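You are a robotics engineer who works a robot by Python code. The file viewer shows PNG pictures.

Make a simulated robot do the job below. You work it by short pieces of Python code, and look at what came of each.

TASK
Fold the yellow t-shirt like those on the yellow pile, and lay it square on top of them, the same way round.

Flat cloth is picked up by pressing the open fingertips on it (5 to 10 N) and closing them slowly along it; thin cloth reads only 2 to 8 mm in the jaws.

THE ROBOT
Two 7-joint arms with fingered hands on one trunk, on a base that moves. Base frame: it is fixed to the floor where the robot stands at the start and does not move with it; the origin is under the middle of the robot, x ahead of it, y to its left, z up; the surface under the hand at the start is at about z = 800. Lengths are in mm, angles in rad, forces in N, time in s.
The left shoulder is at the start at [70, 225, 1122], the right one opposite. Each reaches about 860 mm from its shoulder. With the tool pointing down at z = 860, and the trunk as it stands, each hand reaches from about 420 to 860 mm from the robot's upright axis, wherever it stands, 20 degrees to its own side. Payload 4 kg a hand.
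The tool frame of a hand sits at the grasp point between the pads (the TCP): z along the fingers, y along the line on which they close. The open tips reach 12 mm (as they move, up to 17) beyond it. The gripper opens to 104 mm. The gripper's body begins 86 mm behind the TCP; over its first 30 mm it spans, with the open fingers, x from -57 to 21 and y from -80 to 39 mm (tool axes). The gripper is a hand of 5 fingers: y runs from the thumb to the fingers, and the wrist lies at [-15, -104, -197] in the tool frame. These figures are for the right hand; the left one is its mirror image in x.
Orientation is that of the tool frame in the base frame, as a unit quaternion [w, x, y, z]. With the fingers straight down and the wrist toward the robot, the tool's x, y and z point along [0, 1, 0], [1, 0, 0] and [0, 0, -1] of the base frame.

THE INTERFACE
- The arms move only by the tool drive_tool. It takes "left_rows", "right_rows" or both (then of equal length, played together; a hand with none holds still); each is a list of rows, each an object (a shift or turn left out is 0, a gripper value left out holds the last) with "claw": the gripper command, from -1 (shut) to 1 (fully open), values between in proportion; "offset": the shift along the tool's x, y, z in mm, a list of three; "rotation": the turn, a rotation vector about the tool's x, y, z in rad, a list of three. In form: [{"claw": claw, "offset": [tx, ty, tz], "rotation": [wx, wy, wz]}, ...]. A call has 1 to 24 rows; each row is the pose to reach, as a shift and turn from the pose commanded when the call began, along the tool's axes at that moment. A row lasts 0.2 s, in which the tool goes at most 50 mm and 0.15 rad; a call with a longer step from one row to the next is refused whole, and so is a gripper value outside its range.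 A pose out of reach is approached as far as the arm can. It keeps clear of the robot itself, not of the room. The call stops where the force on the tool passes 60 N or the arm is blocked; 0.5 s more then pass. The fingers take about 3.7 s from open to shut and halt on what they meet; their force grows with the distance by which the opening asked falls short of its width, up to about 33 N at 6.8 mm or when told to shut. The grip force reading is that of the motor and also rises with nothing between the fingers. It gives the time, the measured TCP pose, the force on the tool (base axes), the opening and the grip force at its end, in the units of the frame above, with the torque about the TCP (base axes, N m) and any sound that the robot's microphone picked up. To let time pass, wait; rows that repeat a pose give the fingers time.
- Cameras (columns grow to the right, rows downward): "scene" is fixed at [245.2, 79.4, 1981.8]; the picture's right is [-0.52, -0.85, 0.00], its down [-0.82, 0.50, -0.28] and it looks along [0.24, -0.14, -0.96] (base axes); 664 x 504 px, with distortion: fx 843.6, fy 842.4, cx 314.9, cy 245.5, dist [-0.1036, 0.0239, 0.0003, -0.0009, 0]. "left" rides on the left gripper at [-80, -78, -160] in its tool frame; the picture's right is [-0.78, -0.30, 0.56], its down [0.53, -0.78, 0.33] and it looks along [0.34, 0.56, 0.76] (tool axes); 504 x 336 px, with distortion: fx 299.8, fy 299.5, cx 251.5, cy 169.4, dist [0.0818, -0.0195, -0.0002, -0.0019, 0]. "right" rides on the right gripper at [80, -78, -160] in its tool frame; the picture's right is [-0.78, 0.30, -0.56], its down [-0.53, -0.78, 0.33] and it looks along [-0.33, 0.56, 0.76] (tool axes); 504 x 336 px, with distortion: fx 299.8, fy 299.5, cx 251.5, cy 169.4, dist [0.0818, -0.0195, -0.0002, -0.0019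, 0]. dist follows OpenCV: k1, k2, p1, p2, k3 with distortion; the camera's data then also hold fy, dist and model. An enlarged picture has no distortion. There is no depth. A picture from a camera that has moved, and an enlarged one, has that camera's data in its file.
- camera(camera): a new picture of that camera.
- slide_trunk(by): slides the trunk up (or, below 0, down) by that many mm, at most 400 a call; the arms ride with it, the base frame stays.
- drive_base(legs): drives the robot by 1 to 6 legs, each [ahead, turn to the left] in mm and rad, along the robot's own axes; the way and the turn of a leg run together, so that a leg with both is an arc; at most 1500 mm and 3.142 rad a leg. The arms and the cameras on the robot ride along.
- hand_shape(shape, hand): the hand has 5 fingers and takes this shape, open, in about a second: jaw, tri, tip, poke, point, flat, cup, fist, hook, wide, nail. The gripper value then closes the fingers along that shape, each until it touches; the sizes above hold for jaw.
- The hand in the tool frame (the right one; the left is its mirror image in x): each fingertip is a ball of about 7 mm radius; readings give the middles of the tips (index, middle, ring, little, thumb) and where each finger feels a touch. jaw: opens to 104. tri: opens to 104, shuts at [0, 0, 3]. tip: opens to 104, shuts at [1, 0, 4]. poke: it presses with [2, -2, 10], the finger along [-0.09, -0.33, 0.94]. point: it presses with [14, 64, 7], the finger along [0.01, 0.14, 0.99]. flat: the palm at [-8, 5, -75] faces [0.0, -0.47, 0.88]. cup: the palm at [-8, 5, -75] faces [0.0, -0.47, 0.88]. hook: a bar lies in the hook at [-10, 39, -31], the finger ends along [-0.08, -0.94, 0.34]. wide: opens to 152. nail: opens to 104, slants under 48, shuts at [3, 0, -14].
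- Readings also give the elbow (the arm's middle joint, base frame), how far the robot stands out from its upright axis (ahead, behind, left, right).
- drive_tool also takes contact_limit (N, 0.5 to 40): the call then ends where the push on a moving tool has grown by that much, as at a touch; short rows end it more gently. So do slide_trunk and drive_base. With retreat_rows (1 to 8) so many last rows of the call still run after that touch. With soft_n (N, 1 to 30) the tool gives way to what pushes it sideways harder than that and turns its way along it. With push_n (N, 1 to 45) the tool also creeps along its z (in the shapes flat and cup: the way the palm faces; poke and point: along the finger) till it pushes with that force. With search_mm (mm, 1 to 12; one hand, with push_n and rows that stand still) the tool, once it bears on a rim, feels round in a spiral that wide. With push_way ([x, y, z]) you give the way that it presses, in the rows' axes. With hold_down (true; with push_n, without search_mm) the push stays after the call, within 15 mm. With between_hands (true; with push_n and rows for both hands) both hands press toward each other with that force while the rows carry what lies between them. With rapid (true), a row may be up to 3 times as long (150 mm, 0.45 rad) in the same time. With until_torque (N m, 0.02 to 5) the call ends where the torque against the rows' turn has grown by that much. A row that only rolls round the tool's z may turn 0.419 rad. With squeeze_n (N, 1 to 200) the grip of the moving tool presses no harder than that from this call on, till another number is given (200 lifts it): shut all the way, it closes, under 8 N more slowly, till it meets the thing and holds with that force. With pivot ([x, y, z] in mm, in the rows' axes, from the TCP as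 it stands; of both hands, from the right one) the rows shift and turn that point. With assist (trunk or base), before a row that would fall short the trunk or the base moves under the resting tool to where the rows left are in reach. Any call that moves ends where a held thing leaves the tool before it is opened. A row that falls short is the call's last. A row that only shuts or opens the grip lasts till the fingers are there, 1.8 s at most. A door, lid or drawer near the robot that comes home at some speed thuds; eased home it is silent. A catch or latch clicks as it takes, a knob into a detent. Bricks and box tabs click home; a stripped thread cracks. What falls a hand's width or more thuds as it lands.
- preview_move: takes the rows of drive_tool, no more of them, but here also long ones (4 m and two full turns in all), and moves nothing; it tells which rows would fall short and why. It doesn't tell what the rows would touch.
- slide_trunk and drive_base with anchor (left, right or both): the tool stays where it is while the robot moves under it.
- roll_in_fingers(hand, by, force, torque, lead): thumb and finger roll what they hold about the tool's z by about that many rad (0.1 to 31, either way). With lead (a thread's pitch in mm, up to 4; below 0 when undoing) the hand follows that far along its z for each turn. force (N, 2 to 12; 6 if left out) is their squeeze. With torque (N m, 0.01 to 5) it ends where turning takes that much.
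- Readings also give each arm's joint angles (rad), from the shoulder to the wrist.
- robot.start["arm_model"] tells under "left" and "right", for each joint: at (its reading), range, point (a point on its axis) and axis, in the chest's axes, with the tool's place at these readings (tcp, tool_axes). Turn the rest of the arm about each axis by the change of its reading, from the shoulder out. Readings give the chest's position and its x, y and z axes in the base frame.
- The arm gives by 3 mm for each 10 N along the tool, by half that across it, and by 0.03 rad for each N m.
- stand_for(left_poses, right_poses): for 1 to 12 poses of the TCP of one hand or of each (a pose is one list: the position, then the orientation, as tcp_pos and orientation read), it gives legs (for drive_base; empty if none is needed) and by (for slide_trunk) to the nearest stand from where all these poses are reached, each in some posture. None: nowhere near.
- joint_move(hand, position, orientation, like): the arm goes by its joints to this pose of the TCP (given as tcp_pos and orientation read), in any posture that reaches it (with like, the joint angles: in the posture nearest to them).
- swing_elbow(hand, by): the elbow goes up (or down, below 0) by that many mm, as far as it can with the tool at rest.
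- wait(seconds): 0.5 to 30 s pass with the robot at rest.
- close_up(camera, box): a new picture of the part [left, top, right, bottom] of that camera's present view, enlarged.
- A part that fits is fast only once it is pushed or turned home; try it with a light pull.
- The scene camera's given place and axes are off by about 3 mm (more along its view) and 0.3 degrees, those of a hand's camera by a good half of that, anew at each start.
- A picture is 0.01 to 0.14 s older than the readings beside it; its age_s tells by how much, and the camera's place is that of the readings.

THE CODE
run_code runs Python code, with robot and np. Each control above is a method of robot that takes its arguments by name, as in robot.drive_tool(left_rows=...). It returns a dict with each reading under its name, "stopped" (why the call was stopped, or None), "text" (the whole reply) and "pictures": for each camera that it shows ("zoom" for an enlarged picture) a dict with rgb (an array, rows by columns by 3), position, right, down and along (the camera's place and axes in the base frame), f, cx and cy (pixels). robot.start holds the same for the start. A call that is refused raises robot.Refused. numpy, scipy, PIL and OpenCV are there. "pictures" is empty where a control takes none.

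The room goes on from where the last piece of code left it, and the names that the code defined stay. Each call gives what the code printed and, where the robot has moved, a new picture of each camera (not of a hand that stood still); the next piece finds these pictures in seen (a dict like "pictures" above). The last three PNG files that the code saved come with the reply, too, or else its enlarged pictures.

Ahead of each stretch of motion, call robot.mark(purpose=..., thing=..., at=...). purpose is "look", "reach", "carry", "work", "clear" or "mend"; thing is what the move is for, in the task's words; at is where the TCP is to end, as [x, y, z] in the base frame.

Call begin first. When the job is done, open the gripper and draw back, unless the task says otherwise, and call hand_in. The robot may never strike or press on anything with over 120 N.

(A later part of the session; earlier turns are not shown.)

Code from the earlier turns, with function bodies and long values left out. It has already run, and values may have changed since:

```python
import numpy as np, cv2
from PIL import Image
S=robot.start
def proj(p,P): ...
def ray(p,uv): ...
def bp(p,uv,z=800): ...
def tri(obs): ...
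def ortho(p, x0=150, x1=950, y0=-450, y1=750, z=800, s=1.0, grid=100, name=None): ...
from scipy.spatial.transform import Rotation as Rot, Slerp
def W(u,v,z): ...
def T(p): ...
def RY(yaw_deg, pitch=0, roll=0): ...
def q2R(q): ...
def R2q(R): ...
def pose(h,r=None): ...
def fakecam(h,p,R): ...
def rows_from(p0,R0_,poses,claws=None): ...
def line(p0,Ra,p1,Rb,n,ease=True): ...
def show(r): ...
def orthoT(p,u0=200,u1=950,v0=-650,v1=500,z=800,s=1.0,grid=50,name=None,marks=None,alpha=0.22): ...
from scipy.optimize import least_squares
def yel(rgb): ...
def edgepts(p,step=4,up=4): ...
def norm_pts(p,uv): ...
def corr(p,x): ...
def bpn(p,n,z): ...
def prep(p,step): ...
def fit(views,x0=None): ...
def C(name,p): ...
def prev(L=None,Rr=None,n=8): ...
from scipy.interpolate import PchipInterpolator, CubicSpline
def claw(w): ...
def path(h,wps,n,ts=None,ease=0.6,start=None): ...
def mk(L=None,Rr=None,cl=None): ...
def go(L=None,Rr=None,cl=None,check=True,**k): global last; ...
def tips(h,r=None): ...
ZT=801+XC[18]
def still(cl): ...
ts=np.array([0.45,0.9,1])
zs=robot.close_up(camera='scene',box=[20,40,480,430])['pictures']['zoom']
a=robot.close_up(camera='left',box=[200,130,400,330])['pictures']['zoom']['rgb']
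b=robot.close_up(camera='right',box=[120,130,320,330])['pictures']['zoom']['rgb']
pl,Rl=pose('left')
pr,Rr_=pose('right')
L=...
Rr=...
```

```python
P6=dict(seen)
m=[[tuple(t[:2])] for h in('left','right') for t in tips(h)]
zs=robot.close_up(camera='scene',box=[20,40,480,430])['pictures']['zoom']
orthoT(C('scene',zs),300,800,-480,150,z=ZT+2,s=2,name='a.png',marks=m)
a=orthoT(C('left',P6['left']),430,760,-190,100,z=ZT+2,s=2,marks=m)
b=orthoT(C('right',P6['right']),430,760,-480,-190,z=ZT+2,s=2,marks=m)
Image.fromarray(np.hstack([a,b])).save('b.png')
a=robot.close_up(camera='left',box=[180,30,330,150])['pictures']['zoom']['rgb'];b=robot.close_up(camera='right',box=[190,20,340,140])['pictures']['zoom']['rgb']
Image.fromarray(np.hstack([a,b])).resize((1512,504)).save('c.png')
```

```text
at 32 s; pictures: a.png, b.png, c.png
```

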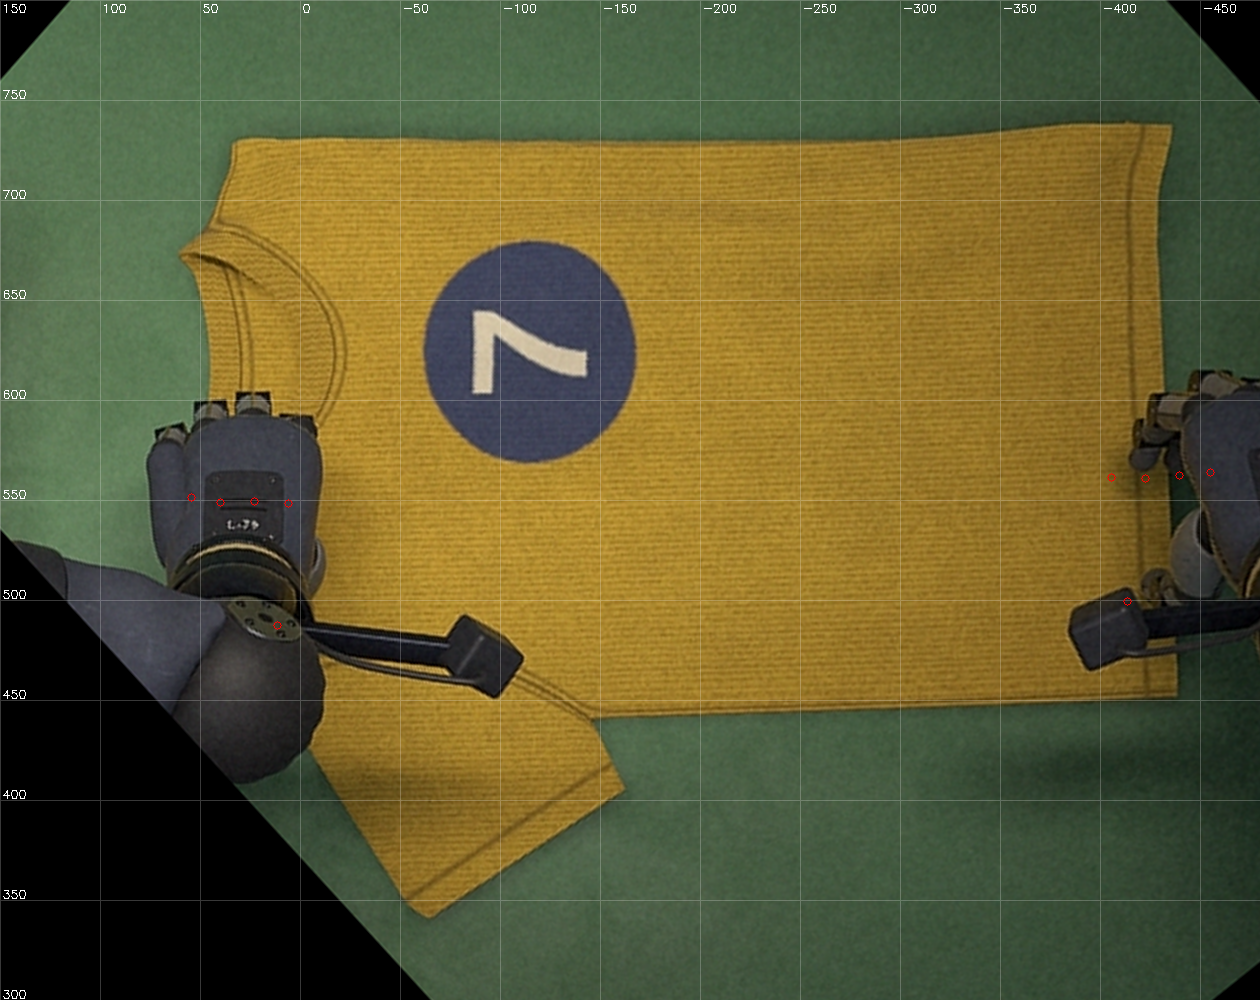

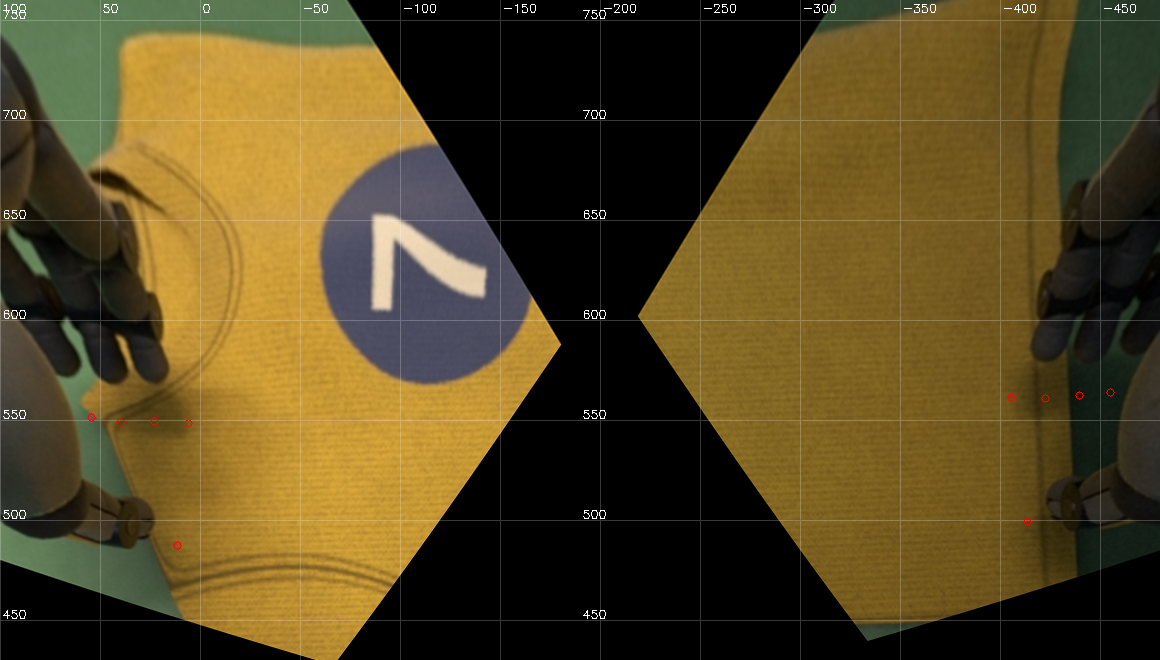

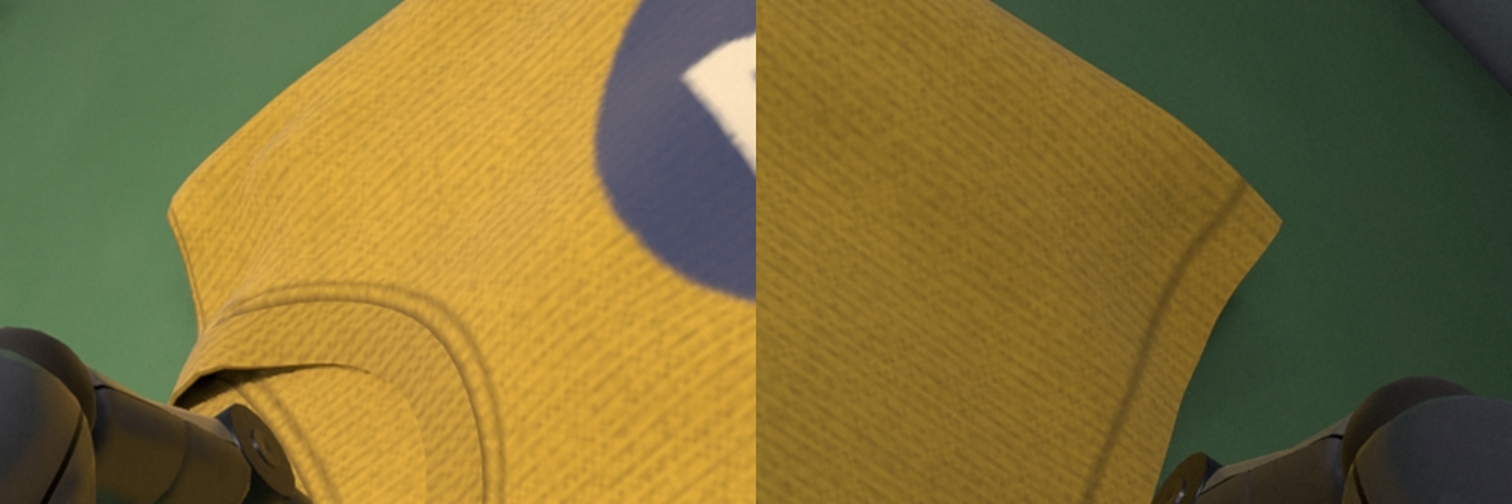

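```python
def heightmap(pa,pb,u0,u1,v0,v1,zs_=np.arange(798,845,1.0),s=2,win=21,hp=3):
    best=None; sc_=[]
    for z in zs_:
        a=orthoT(pa,u0,u1,v0,v1,z=z,s=s,grid=0).astype(np.float32)[...,:2].sum(2); b=orthoT(pb,u0,u1,v0,v1,z=z,s=s,grid=0).astype(np.float32)[...,:2].sum(2)
        a=np.log(a+20);b=np.log(b+20)
        a=cv2.GaussianBlur(a,(0,0),1.0)-cv2.GaussianBlur(a,(0,0),hp*s); b=cv2.GaussianBlur(b,(0,0),1.0)-cv2.GaussianBlur(b,(0,0),hp*s)
        f=lambda x:cv2.GaussianBlur(x,(0,0),win*s/4)
        sc_.append(f(a*b)/np.sqrt(f(a*a)*f(b*b)+1e-12))
    sc_=np.array(sc_); return zs_[sc_.argmax(0)],sc_.max(0)
zsA=robot.close_up(camera='scene',box=[50,170,260,330])['pictures']['zoom']
zlA=robot.close_up(camera='left',box=[195,0,504,206])['pictures']['zoom']
H,Q=heightmap(C('scene',zsA),C('left',zlA),520,740,-170,60)
np.set_printoptions(linewidth=200,suppress=True)
print('v',np.arange(55,-170,-15))
for i in range(10,H.shape[0],20): print(740-i/2,np.where(Q[i,10::30]>0.35,H[i,10::30]-800,-9).astype(int))
zsB=robot.close_up(camera='scene',box=[200,50,410,210])['pictures']['zoom']
zrB=robot.close_up(camera='right',box=[0,0,320,213])['pictures']['zoom']
H,Q=heightmap(C('scene',zsB),C('right',zrB),520,740,-440,-220)
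print('v',np.arange(-225,-440,-15))
for i in range(10,H.shape[0],20): print(740-i/2,np.where(Q[i,10::30]>0.35,H[i,10::30]-800,-9).astype(int))
```

```text
v [  55   40   25   10   -5  -20  -35  -50  -65  -80  -95 -110 -125 -140 -155]
735.0 [15 18 16 17 17 16 13 12 11 -9 -9 -9 -9 -9 -9]
725.0 [11 15 16 17 17 15 13 12 12 -9 -9 -9 -9 -9 -9]
715.0 [10 16 16 17 17 15 14 12 12 -9 -9 -9 -9 -9 -9]
705.0 [ 7 43 43 -9 -9 15 14 13  4 -9 -9 -9 -9 -9 -9]
695.0 [ 4 42 43 -9 -9 13 13 12 12 12 -9 -9 -9 -9 -9]
685.0 [41 41  8  9 11 12 12 12 12 14 -9 -9 -9 -9 -9]
675.0 [ 6  8  8  8  9 10 12 12 13 14 15 -9 -9 -9 -9]
665.0 [ 6  7  2  7  5 10 11 12 13 14 15 -9 -9 -9 -9]
655.0 [-9 -9  1  0  6  5 11 13 15 15 16 -9 -9 -9 -9]
645.0 [-9 -9  5  0  6  9 -9 17 17 17 17 16 -9 -9 -9]
635.0 [-9 -9 -9  1 11 12 15 17 18 -2 17 16 13 -9 -9]
625.0 [-9 -9 -9  1 11 13 15 17 20  2 15 14 12  9 -9]
615.0 [-9 -9 -9 -9 11 11 15 16 23  9  8 11  8  5 -2]
605.0 [-9 -9 -9 22 -9  9 14 15  9 10  9  9  7  5 -2]
595.0 [-9 -9 -9 19 -9  8 12 14 11  9  9  6  5  5  4]
585.0 [-9 -9 -9 -9 -9  6  9 13 12  9  6  4  5  6  6]
575.0 [-9 -9 -9 -9 -9 -9  7 10 11  8  6  5  5  6  5]
565.0 [-9 -9 -9 -9 -9 -9 -9  7  9  8  5  5  5  5 -9]
555.0 [-9 -9 -9 -9 -9 -9 -9  5  6  8  7  5  5 -9 -9]
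545.0 [-9 -9 -9 -9 -9 -9 -9 -9  5  6  7  6  5 -9 -9]
535.0 [-9 -9 -9 -9 -9 -9 -9 -9  5  5  6  6  5 -9 -9]
525.0 [-9 -9 -9 -9 -9 -9 -9 -9 -9  5  6  6 -9 -9 -9]
v [-225 -240 -255 -270 -285 -300 -315 -330 -345 -360 -375 -390 -405 -420 -435]
735.0 [-9 -9 -9 -9 -9 -9 -9 -9 24 26 29 32 32 31 29]
725.0 [-9 -9 -9 -9 -9 -9 -9 21 23 26 28 32 32 31 30]
715.0 [-9 -9 -9 -9 -9 -9 -9 21 23 27 28 32 23 24 23]
705.0 [-9 -9 -9 -9 -9 -9 -9 25 26 26 -9 -9 16 19 14]
695.0 [-9 -9 -9 -9 -9 -9 -9 22 -9 -9 -9 -9 14 20 15]
685.0 [-9 -9 -9 -9 -9 -9 19 -9 19 19 17 15 12 20 15]
675.0 [-9 -9 -9 -9 -9 18 27 -9 32 -9 16 14 12  9 16]
665.0 [-9 -9 -9 -9 -9 -9 36 -9 40 -9 -9 43 11  9  8]
655.0 [-9 -9 -9 -9 -9  8  7  6  6  6  7  7 21  8  8]
645.0 [-9 -9 -9  6  6  6  6  6  6  6  6  6  7  8  9]
635.0 [-9 -9 -1  6  5  6  6  6  6  6  6  6  6 13 -9]
625.0 [-9 -9  5  6  6  6  6  6  6  6  6  6  6 15 -9]
615.0 [-9 -9  6  6  6  6  6  6  6  6  6  6  6 -9 -9]
605.0 [-9 -9  6  6  6  6  6  6  6  6  6  6  6 -9 -9]
595.0 [-9 -9  6  6  6  6  6  6  6  6  6  6  6 -9 -9]
585.0 [-9 32 -9  6  6  6  6  6  6  6  7  7  7 -9 -9]
575.0 [33 35 38 -9  6  6  6  7  7  7  7  7  7 -9 -9]
565.0 [35 38 40 -9  7  7  7  7  7  7  7  7 19 -9 -9]
555.0 [37 40 43 44 -9  7  7  7  7  7  7 -9 -9 -9 -9]
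545.0 [39 42 44 44 -9  8  7  7  7  8 -9 -9 -9 -9 -9]
535.0 [-9 44 44 -9 -9 -9  7  7  8 -9 -9 -9 -9 -9 -9]
525.0 [-9 44 -9 -9 -9 -9  8  7  9 -9 -9 -9 -9 -9 -9]
at 32 s; pictures: 057_zoom.png, 058_zoom.png, 059_zoom.png
```

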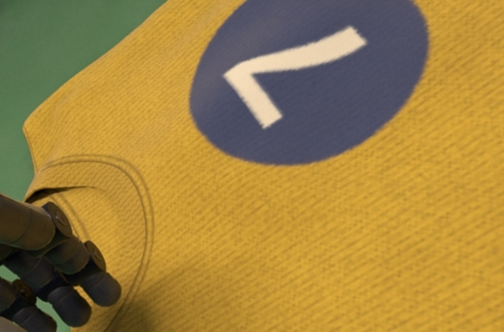

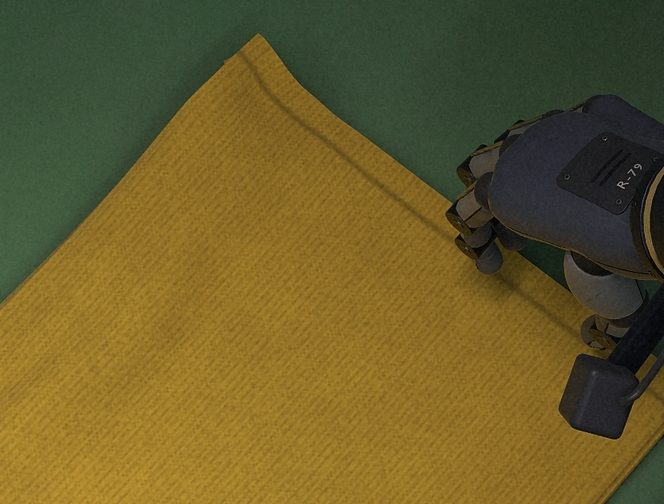

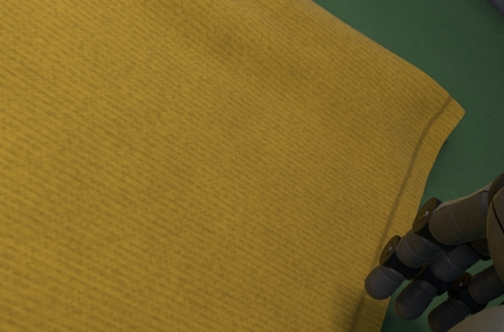

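```python
GL=(521,10); GR=(535,-412)
robot.mark(purpose='reach',thing='the yellow t-shirt, near side fold line',at=W(*GL,814).tolist())
go(path('left',[(W(*GL,817),RY(2))],5),path('right',[(W(*GR,816),RY(2))],5))
ws=[46]*4+[42,38,34,30,26,22,18,14]
rows=[{'claw':claw(w),'offset':[0,(46-w)/2,0]} for w in ws]+[{'claw':-1,'offset':[0,18,0]},{'claw':-1,'offset':[0,20,0]},{'claw':-1,'offset':[0,20,0]},{'claw':-1,'offset':[0,20,0]}]
robot.mark(purpose='work',thing='pinch up the yellow t-shirt at the near fold line',at=W(GL[0]+20,GL[1],813).tolist())
last=robot.drive_tool(left_rows=rows,right_rows=rows,push_n=7); show(last); print(last['left_fingertips'],last['right_fingertips'])
```

```text
{'time_s': 33.3, 'stopped': None, 'left_contact_force': [-0.2, -2.8, -0.1], 'left_width': 45.9, 'left_gripper_force': 0.0, 'right_contact_force': [1.3, -0.3, 0.4], 'right_width': 45.6, 'right_gripper_force': 0.0}
left uvz [521.4  10.3 816.5] elbow [ 444.  295. 1160.] q [1.745, 0.637, -2.155, 2.107, 0.785, -1.306, 2.028]
right uvz [ 534.8 -412.5  815.4] elbow [ 135. -526. 1032.] q [1.131, 0.874, -1.271, 1.567, 1.037, -0.92, 0.431]
{'time_s': 37.0, 'stopped': None, 'left_contact_force': [-0.1, -3.5, 5.4], 'left_width': 10.2, 'left_gripper_force': 33.0, 'right_contact_force': [-1.6, 0.1, 8.1], 'right_width': 7.4, 'right_gripper_force': 33.0}
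left uvz [540.3   9.7 812. ] elbow [ 445.  296. 1155.] q [1.726, 0.641, -2.149, 2.04, 0.778, -1.262, 1.983]
right uvz [ 555.  -411.   811.3] elbow [ 153. -514. 1027.] q [1.138, 0.808, -1.267, 1.47, 1.049, -0.909, 0.389]
[[-1.1, 12.3, 3.2], [10.6, 11.8, 2.2], [28.0, 8.1, -0.7], [41.8, 9.8, -11.6], [-0.2, -1.7, -1.1]] [[4.1, 11.5, 2.7], [-12.1, 13.6, 2.7], [-27.6, 7.8, 0.6], [-43.0, 8.8, -11.0], [-3.9, 1.7, -1.5]]
at 37 s; pictures: scene, right, left
```

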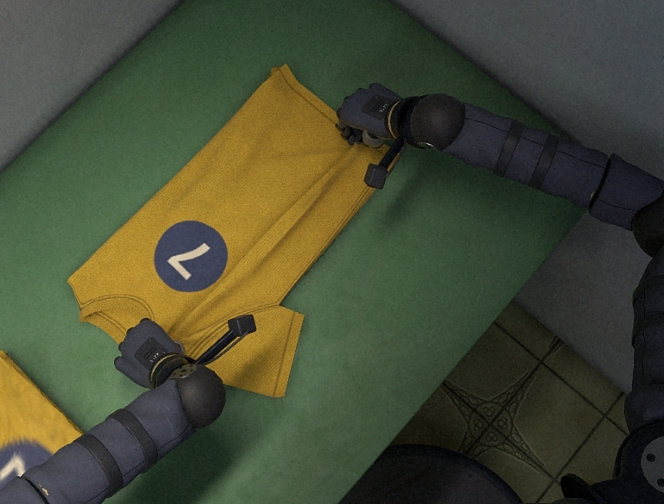

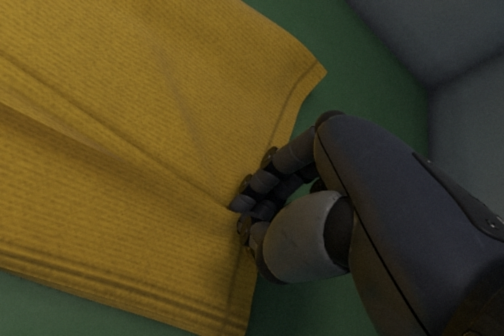

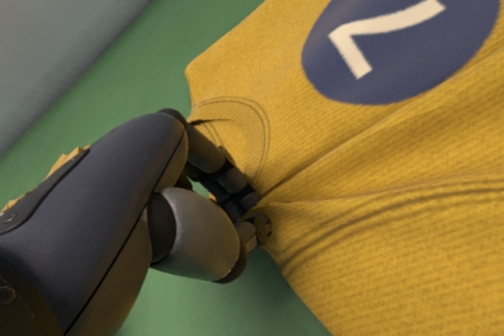

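```python
P7=dict(seen)
zs=robot.close_up(camera='scene',box=[20,40,480,430])['pictures']['zoom']
orthoT(C('scene',zs),300,800,-480,150,z=ZT+5,s=2,name='a.png')
a=robot.close_up(camera='left',box=[200,160,335,260])['pictures']['zoom']['rgb'];b=robot.close_up(camera='right',box=[170,150,305,250])['pictures']['zoom']['rgb']
Image.fromarray(np.hstack([a,b])).resize((1512,504)).save('b.png')
```

```text
at 37 s; pictures: a.png, b.png
```

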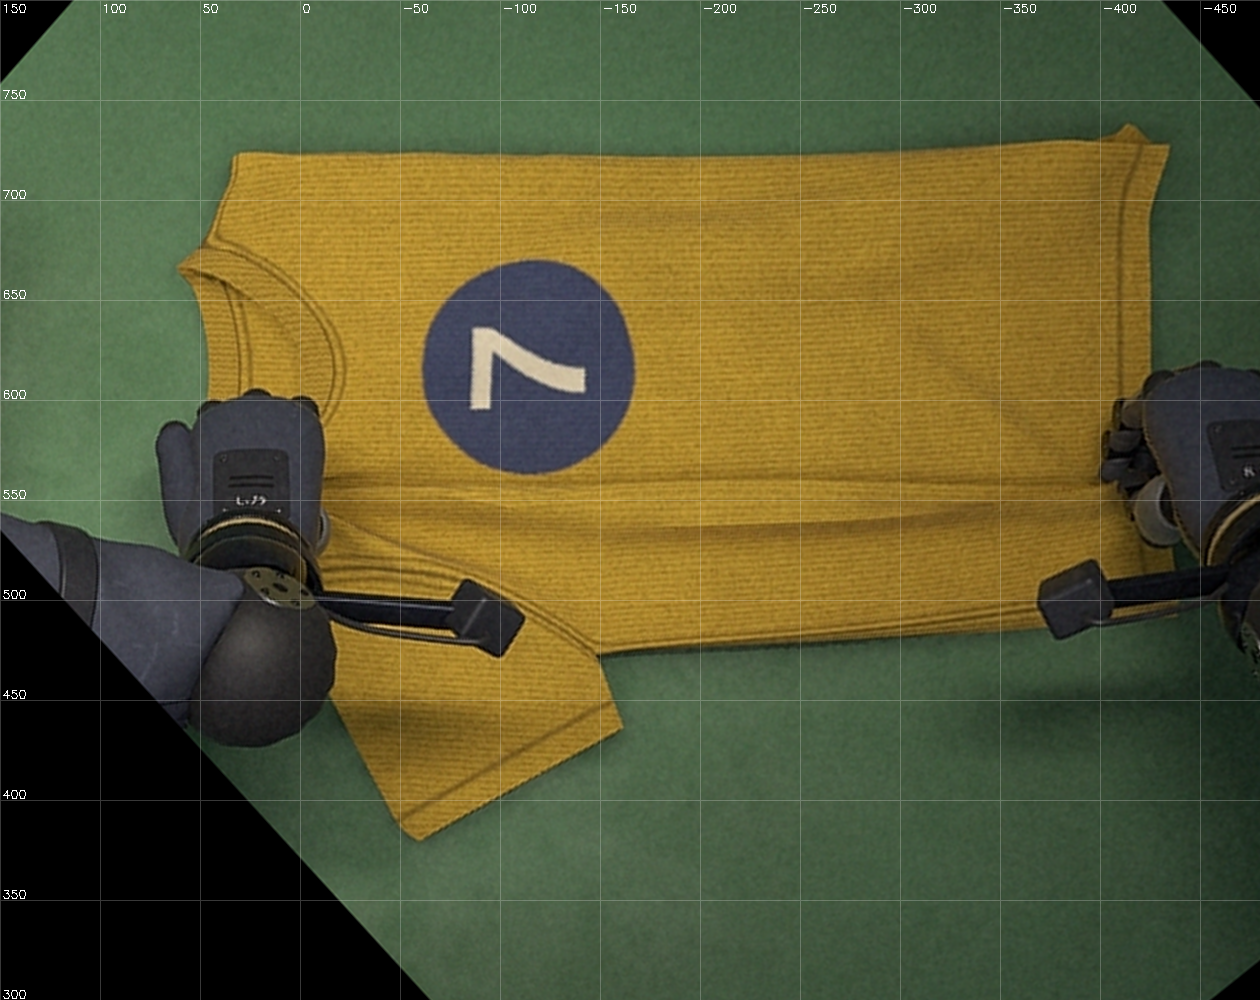

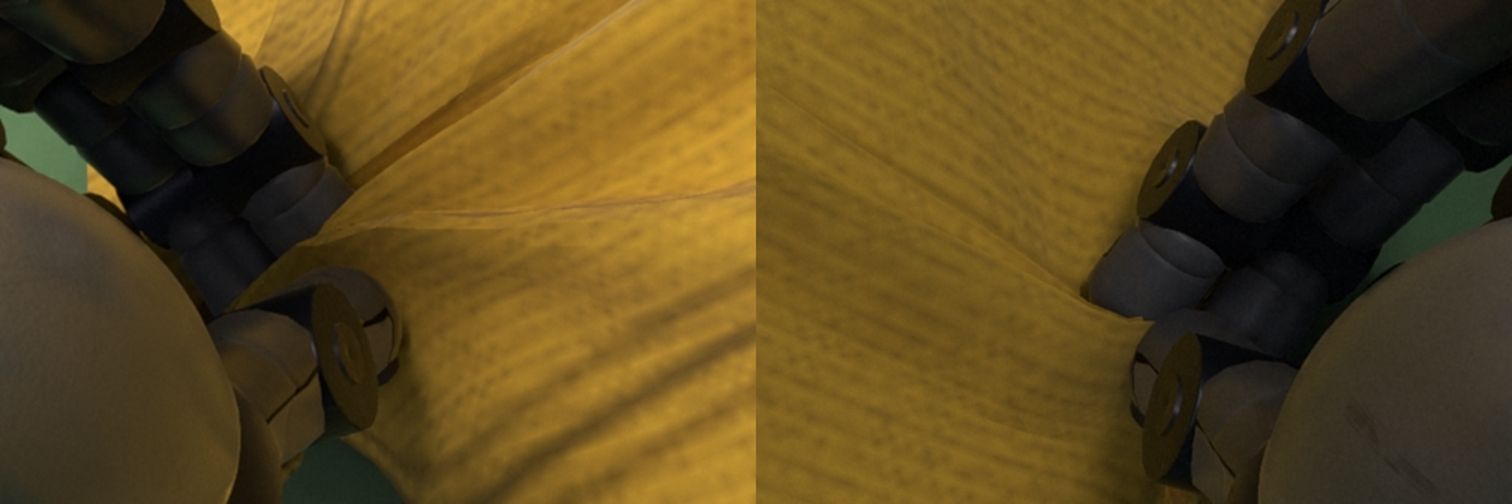

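```python
robot.mark(purpose='work',thing='fold the near side of the yellow t-shirt under',at=W(555,10,858).tolist())
L=path('left',[(W(552,10,860),RY(2,2))],5);Rr=path('right',[(W(566,-411,860),RY(2,2))],5)
go(L,Rr); print(last['left_fingertips'],last['right_fingertips'])
a=robot.close_up(camera='left',box=[200,160,335,260])['pictures']['zoom']['rgb'];b=robot.close_up(camera='right',box=[170,150,305,250])['pictures']['zoom']['rgb']
Image.fromarray(np.hstack([a,b])).resize((1512,504)).save('b.png')
```

```text
{'time_s': 38.7, 'stopped': None, 'left_contact_force': [0.4, -1.7, 1.5], 'left_width': 4.3, 'left_gripper_force': 32.8, 'right_contact_force': [1.3, 0.2, -0.5], 'right_width': 4.1, 'right_gripper_force': 33.1}
left uvz [553.5  10.9 856. ] elbow [ 439.  304. 1177.] q [1.808, 0.665, -2.094, 2.051, 0.876, -1.307, 1.902]
right uvz [ 566.  -411.   854.9] elbow [ 159. -516. 1042.] q [1.199, 0.808, -1.23, 1.487, 1.082, -0.976, 0.374]
[[-8.7, 13.3, 5.1], [10.7, 8.8, 2.5], [27.4, 4.5, 0.3], [42.7, 6.8, -12.1], [-2.0, 4.0, -1.6]] [[4.5, 11.3, 4.0], [-11.0, 13.1, 4.7], [-28.5, 4.6, 0.8], [-42.0, 7.2, -12.5], [-2.9, 1.6, -0.9]]
at 39 s; pictures: scene, right, left, b.png
```

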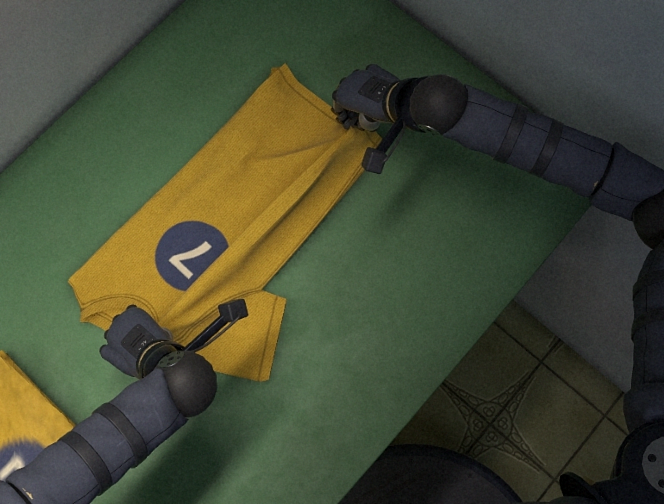

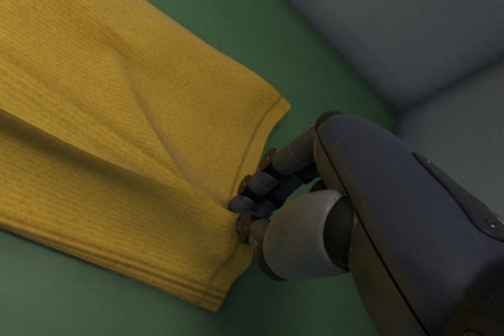

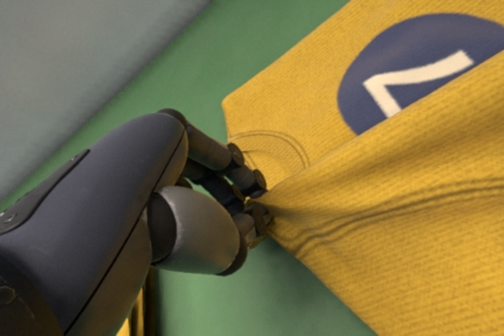

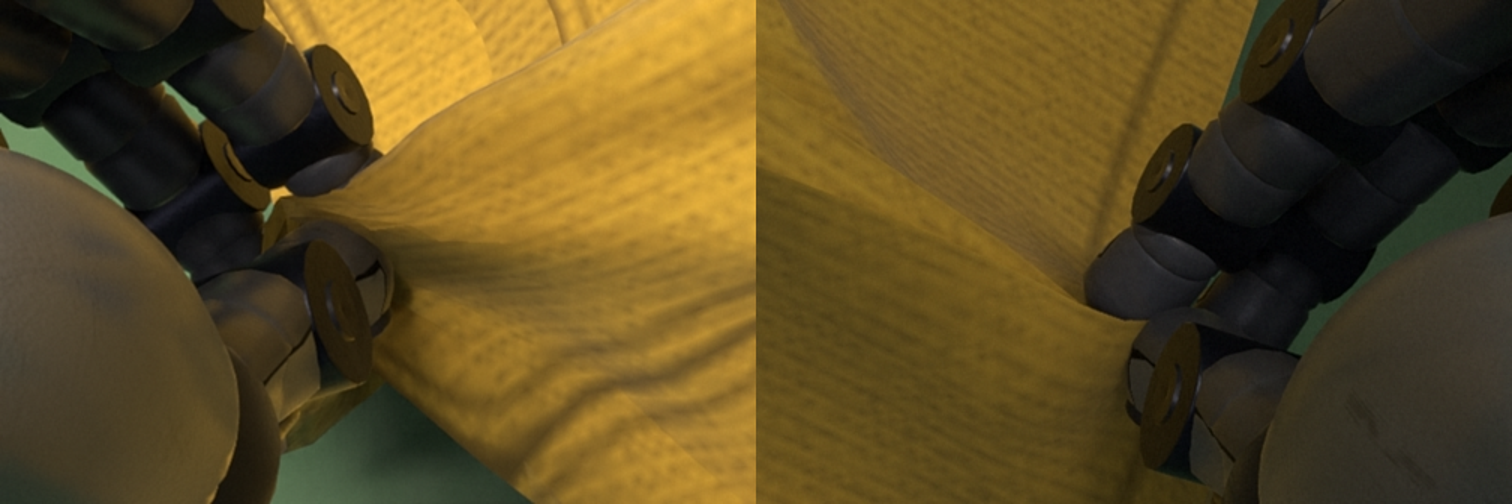

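```python
robot.mark(purpose='work',thing='fold the near side of the yellow t-shirt under',at=W(708,10,1003).tolist())
ts=np.array([0.5,1])
L=path('left',[(W(622,10,938),RY(2,7)),(W(706,10,1003),RY(2,12))],14,ts=ts)
Rr=path('right',[(W(635,-411,938),RY(2,7)),(W(720,-411,1003),RY(2,12))],14,ts=ts)
go(L,Rr)
```

```text
{'time_s': 42.3, 'stopped': None, 'left_contact_force': [-2.1, -1.6, -0.3], 'left_width': 2.9, 'left_gripper_force': 32.4, 'right_contact_force': [-0.2, 0.0, -1.4], 'right_width': 4.1, 'right_gripper_force': 33.4}
left uvz [ 704.7   10.1 1003.9] elbow [ 427.  296. 1230.] q [2.0, 0.63, -2.023, 1.637, 1.028, -1.168, 1.492]
right uvz [ 719.6 -411.4 1002.4] elbow [ 273. -426. 1108.] q [1.497, 0.386, -1.129, 0.778, 1.206, -0.948, 0.016]
at 42 s; pictures: scene, right, left
```

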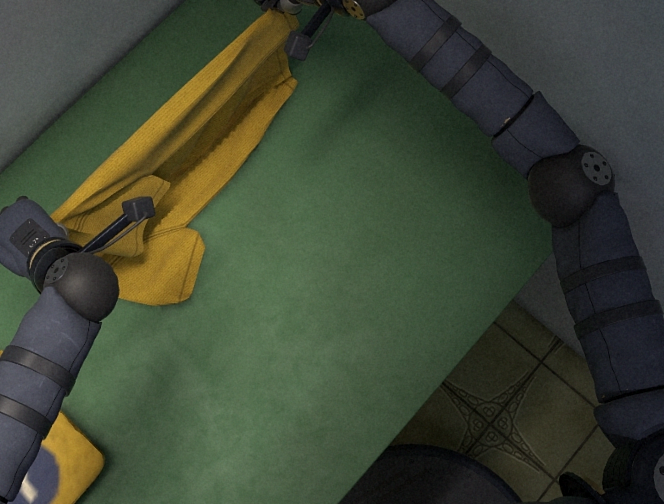

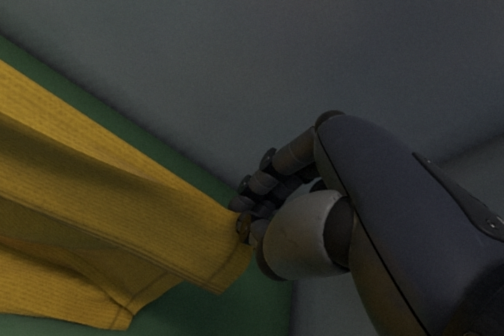

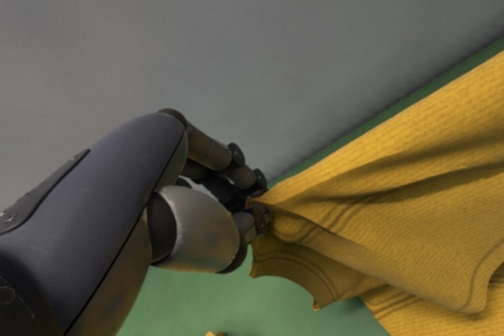

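```python
P8=dict(seen)
zs=robot.close_up(camera='scene',box=[40,140,260,320])['pictures']['zoom']
zs2=robot.close_up(camera='scene',box=[130,0,350,180])['pictures']['zoom']
zl=robot.close_up(camera='left',box=[240,150,504,336])['pictures']['zoom']
zr=robot.close_up(camera='right',box=[0,150,280,336])['pictures']['zoom']
Image.fromarray(np.hstack([zs['rgb'],zs2['rgb']])).save('a.png')
Image.fromarray(np.hstack([zl['rgb'],zr['rgb']])).resize((1512,504)).save('b.png')
zs3=robot.close_up(camera='scene',box=[0,0,420,320])['pictures']['zoom']
orthoT(C('scene',zs3),480,900,-520,150,z=ZT+2,s=2,name='c.png')
```

```text
at 43 s; pictures: a.png, b.png, c.png
```

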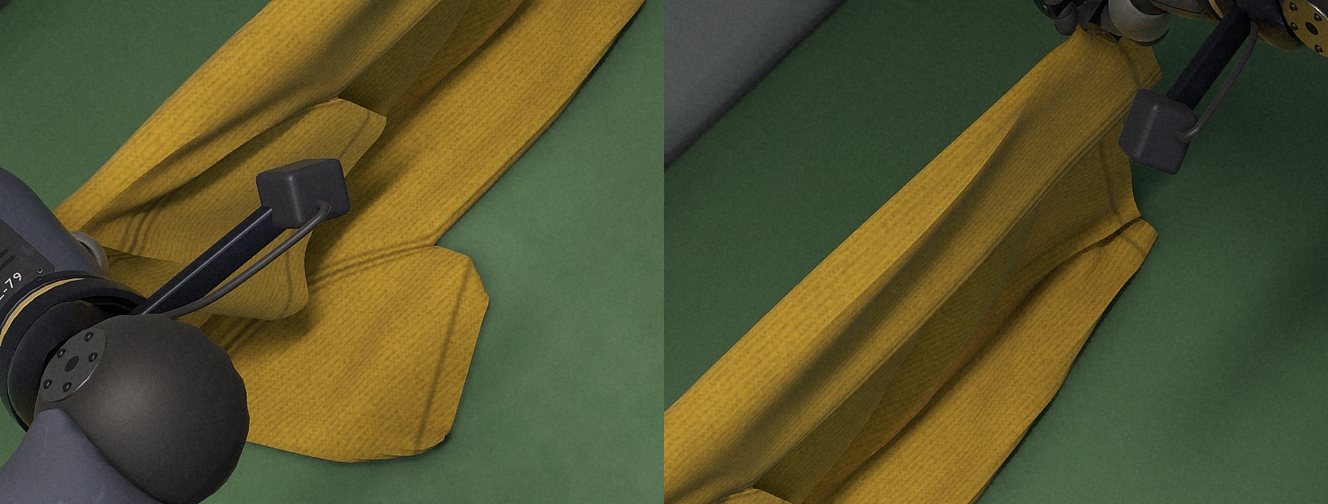

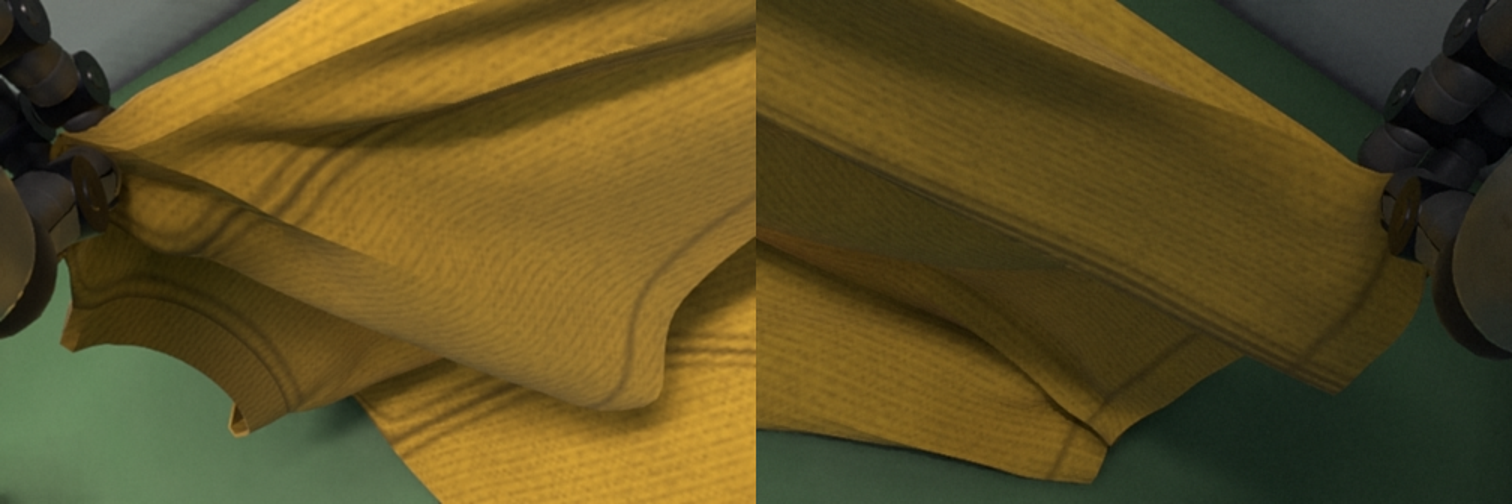

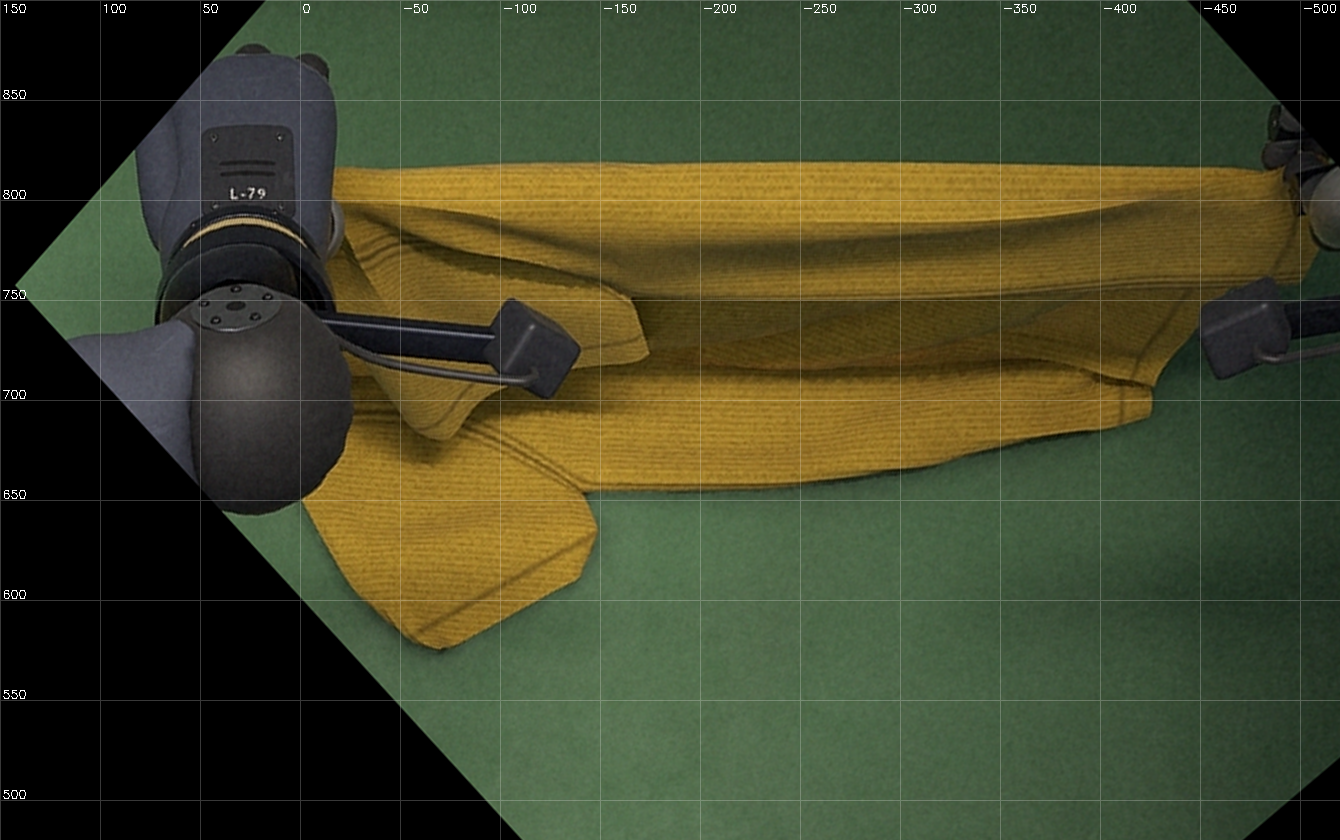

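```python
def ab(phi): f=np.radians(phi); return np.array([-np.sin(f),np.cos(f)]),np.array([np.cos(f),np.sin(f)])
pl,Rl=pose('left');pr,Rr_=pose('right'); SPAN=np.linalg.norm((pl-pr)[:2]); print(SPAN)
def pair(Luv,phi,z,pitch,span=None,zr=None):
    a,b=ab(phi); Luv=np.array(Luv,float); Ruv=Luv-a*(span or SPAN)
    return (W(*Luv,z),RY(phi,pitch)),(W(*Ruv,zr or z),RY(phi,pitch))
cc=np.array([575,-130.]); PH=-30; a_,b_=ab(PH)
seq=[pair((625,35),-2,1110,15),pair((523,118),-15,1208,20),pair(cc+a_*190+b_*100,PH,1005,12),pair(cc+a_*190+b_*130,PH,968,12),pair(cc+a_*190-b_*88,PH,826,22)]
for s in seq: print(T(s[0][0]).round(),T(s[1][0]).round())
pv=prev([s[0] for s in seq],[s[1] for s in seq],n=4); print(pv['text'])
# own arm model, to watch the elbow against the wall
AM=S['arm_model']
def fk(h,q):
    m=AM[h]; Rm=np.eye(3); t=np.zeros(3); pts=[]
    for i in range(7):
        ax=np.array(m['axis'][i]); ax/=np.linalg.norm(ax); pt=np.array(m['point'][i]); pts.append(Rm@pt+t)
        Ri=Rot.from_rotvec(ax*(q[i]-m['at'][i])).as_matrix(); t=t+Rm@(pt-Ri@pt); Rm=Rm@Ri
    return Rm@np.array(m['tcp'])+t, Rm@np.array(m['tool_axes']).T, np.array(pts)
def ik(h,p,R,q0,chest=np.array([0,0,1122.4]),head=0):
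    Rc=Rot.from_euler('z',head).as_matrix(); p=Rc.T@(p-chest); R=Rc.T@R; rg=np.array(AM[h]['range']); q0=np.clip(q0,rg[:,0]+1e-3,rg[:,1]-1e-3)
    def res(q):
        a,B,_=fk(h,q); return np.r_[a-p,300*Rot.from_matrix(B@R.T).as_rotvec(),2*(q-q0)]
    s=least_squares(res,q0,bounds=(rg[:,0],rg[:,1])); return s.x,np.linalg.norm(s.fun[:6]),Rc@fk(h,s.x)[2][3]+chest
for i,h in enumerate(('left','right')):
    q=np.array(last[h+'_joint angles']); p0,Ra=pose(h)
    for s in seq:
        for p,R in line(p0,Ra,*s[i],5,False): q,e,el=ik(h,p,R,q)
        p0,Ra=s[i]; print(h,q.round(2),round(e,1),T(el).round())
```

```text
421.8162277580131
[ 625.   35. 1110.] [ 610. -387. 1110.]
[ 523.  118. 1208.] [ 414. -289. 1208.]
[ 757.  -15. 1005.] [ 546. -381. 1005.]
[783. -30. 968.] [ 572. -396.  968.]
[594.  79. 826.] [ 383. -287.  826.]
every row is in reach
left fingertips at the last pose, as now bent (base frame): [[560.0, 232.0, 827.0], [559.0, 250.0, 827.0], [558.0, 269.0, 828.0], [559.0, 284.0, 840.0], [550.0, 240.0, 830.0]]
right fingertips at the last pose, as now bent (base frame): [[461.0, -165.0, 827.0], [459.0, -181.0, 827.0], [447.0, -196.0, 827.0], [441.0, -209.0, 840.0], [449.0, -171.0, 828.0]]
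left [ 2.25  0.78 -1.94  1.92  1.16 -1.33  1.42] 0.0 [ 381.  352. 1272.]
left [ 2.54  1.17 -1.78  2.17  1.42 -1.4   1.04] 0.0 [ 297.  455. 1242.]
left [ 1.87  0.66 -1.91  1.33  1.39 -0.72  0.61] 0.0 [ 435.  302. 1197.]
left [ 1.78  0.57 -1.9   1.18  1.41 -0.65  0.55] 0.0 [ 448.  272. 1175.]
left [ 1.3   1.19 -1.79  2.08  0.11 -0.68  1.46] 0.0 [ 344.  445. 1081.]
right [ 1.58  0.7  -1.1   1.45  1.11 -1.22  0.46] 0.0 [ 201. -500. 1134.]
right [ 1.85  0.79 -0.99  2.14  1.18 -1.82  1.14] 0.0 [ 163. -514. 1200.]
right [ 1.48  0.77 -1.28  1.83  0.75 -1.51  1.2 ] 0.0 [ 181. -514. 1105.]
right [ 1.42  0.75 -1.31  1.72  0.69 -1.4   1.19] 0.0 [ 186. -509. 1089.]
right [ 1.    0.81 -1.63  2.39 -0.05 -1.78  1.74] 0.0 [ 133. -510.  991.]
at 43 s; pictures: scene
```

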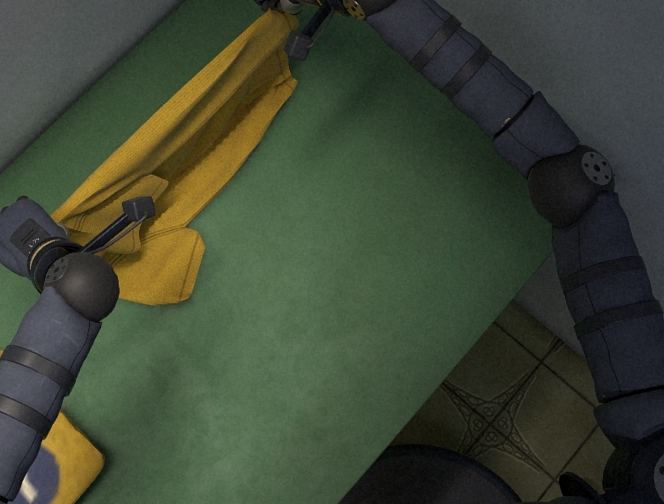

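```python
def pairpath(keys,n,ts=None,ease=0.6):
    # keys: (Luv,phi,z,pitch); the span between the hands is kept
    pl,Rl=pose('left');pr,Rr_=pose('right'); tl,tr=T(pl),T(pr); d=tl-tr
    phi0=np.degrees(np.arctan2(-d[0],d[1])); pit0=np.degrees(np.arcsin(np.hypot(Rl[0,2],Rl[1,2])))
    K=np.array([[tl[0],tl[1],phi0,(tl[2]+tr[2])/2,pit0]]+[[k[0][0],k[0][1],k[1],k[2],k[3]] for k in keys],float)
    if ts is None:
        dd=np.linalg.norm(np.diff(K[:,[0,1,3]],axis=0),axis=1); ts=np.cumsum(dd)
    ts=np.r_[0,ts]/ts[-1]; f=PchipInterpolator(ts,K); L=[];Rr=[]
    for i in range(1,n+1):
        t=i/n; t=min(1,(1-ease)*t+ease*(3*t*t-2*t**3)); k=f(t); l,r=pair(k[:2],k[2],k[3],k[4]); L.append(l);Rr.append(r)
    return L,Rr
L,Rr=pairpath([((632,32),-2,1108,15),((523,118),-15,1208,20)],18)
robot.mark(purpose='mend',thing='the yellow t-shirt: lift it so that the tucked sleeve hangs out',at=L[-1][0].tolist())
go(L,Rr)
```

```text
{'time_s': 47.4, 'stopped': None, 'left_contact_force': [-0.3, -1.7, 0.1], 'left_width': 2.9, 'left_gripper_force': 32.8, 'right_contact_force': [0.9, 0.1, -0.3], 'right_width': 4.1, 'right_gripper_force': 33.3}
left uvz [ 522.5  117.9 1207.7] elbow [ 298.  454. 1242.] q [2.534, 1.162, -1.768, 2.171, 1.424, -1.412, 1.033]
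right uvz [ 413.9 -288.9 1208.2] elbow [ 159. -516. 1205.] q [1.873, 0.801, -1.021, 2.145, 1.192, -1.805, 1.15]
at 48 s; pictures: scene, right, left
```

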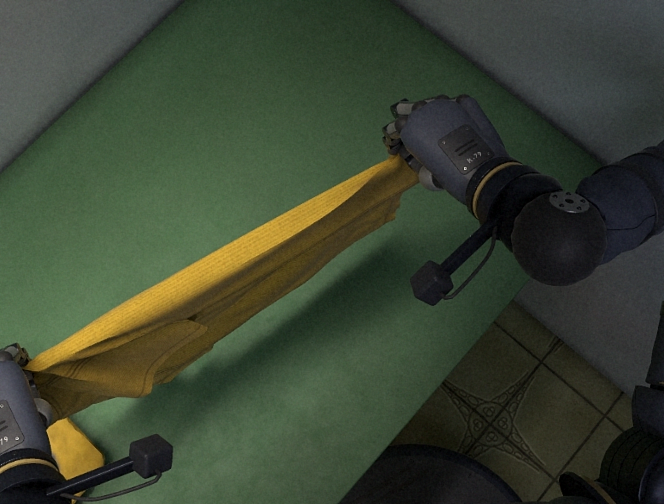

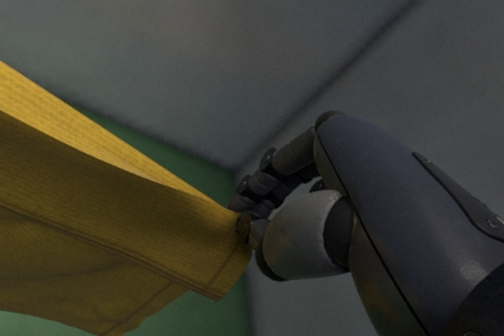

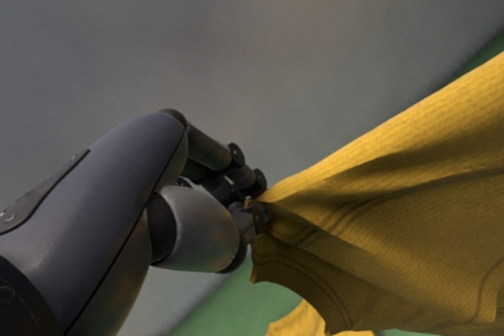

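```python
robot.close_up(camera='scene',box=[20,250,260,440]);robot.close_up(camera='scene',box=[220,130,440,300])
```

```text
at 49 s; pictures: 085_zoom.png, 086_zoom.png
```

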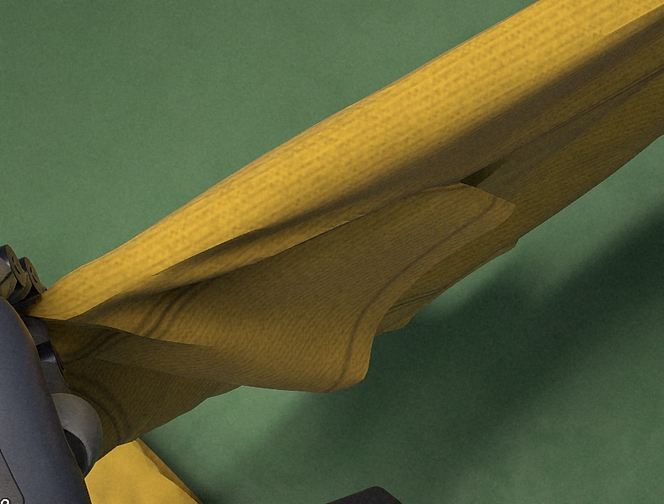

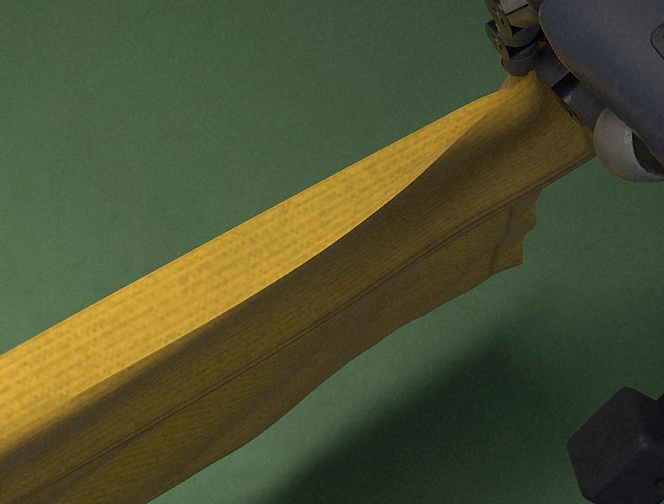

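```python
L,Rr=pairpath([((640,56),-22.5,1106,16),(cc+a_*190+b_*100,PH,1005,12)],20,ease=0.5)
robot.mark(purpose='work',thing='lay the far side of the yellow t-shirt flat under the body',at=L[-1][0].tolist())
go(L,Rr)
zs3=robot.close_up(camera='scene',box=[0,40,460,400])['pictures']['zoom']
def orthoF(p,c,phi,a0=-320,a1=300,b0=-200,b1=220,z=805,s=2,grid=50,name=None,marks=None,alpha=0.22):
    # strip frame: a toward the collar (left in the picture), b toward the far side (up)
    a,b=ab(phi); A=W(*a,0);B=W(*b,0);O=W(*c,z)
    Aa,Bb=np.meshgrid(np.arange(a1,a0,-1/s),np.arange(b1,b0,-1/s)); P=O+Aa[...,None]*A+Bb[...,None]*B
    uv=proj(p,P).astype(np.float32); im=cv2.remap(np.ascontiguousarray(p['rgb']),uv[...,0],uv[...,1],cv2.INTER_CUBIC)
    if grid:
        ov=im.copy(); gb=range(int(np.ceil(b0/grid)*grid),int(b1)+1,grid); ga=range(int(np.ceil(a0/grid)*grid),int(a1)+1,grid)
        for x in gb: k=int(round((b1-x)*s)); cv2.line(ov,(0,k),(im.shape[1],k),(255,255,255),1)
        for y in ga: k=int(round((a1-y)*s)); cv2.line(ov,(k,0),(k,im.shape[0]),(255,255,255),1)
        im=cv2.addWeighted(ov,alpha,im,1-alpha,0)
        for x in gb: cv2.putText(im,str(x),(2,int((b1-x)*s)-2),0,0.4,(255,255,255),1)
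        for y in ga: cv2.putText(im,str(y),(int((a1-y)*s)+2,12),0,0.4,(255,255,255),1)
    for m in (marks or []):
        d=np.array(m[:2])-c; cv2.circle(im,(int((a1-d@a)*s),int((b1-d@b)*s)),4,(255,0,0),1)
    if name: Image.fromarray(im).save(name)
    return im
orthoF(C('scene',zs3),cc,PH,name='a.png');
```

```text
{'time_s': 53.7, 'stopped': None, 'left_contact_force': [-1.2, -0.6, 0.0], 'left_width': 2.9, 'left_gripper_force': 32.9, 'right_contact_force': [2.0, 0.3, 0.7], 'right_width': 4.1, 'right_gripper_force': 32.9}
left uvz [ 757.9  -16.5 1007. ] elbow [ 435.  301. 1201.] q [1.89, 0.653, -1.932, 1.333, 1.395, -0.707, 0.62]
right uvz [ 545.8 -382.2 1004.5] elbow [ 179. -515. 1107.] q [1.491, 0.784, -1.3, 1.831, 0.756, -1.496, 1.211]
at 54 s; pictures: scene, right, left, a.png
```

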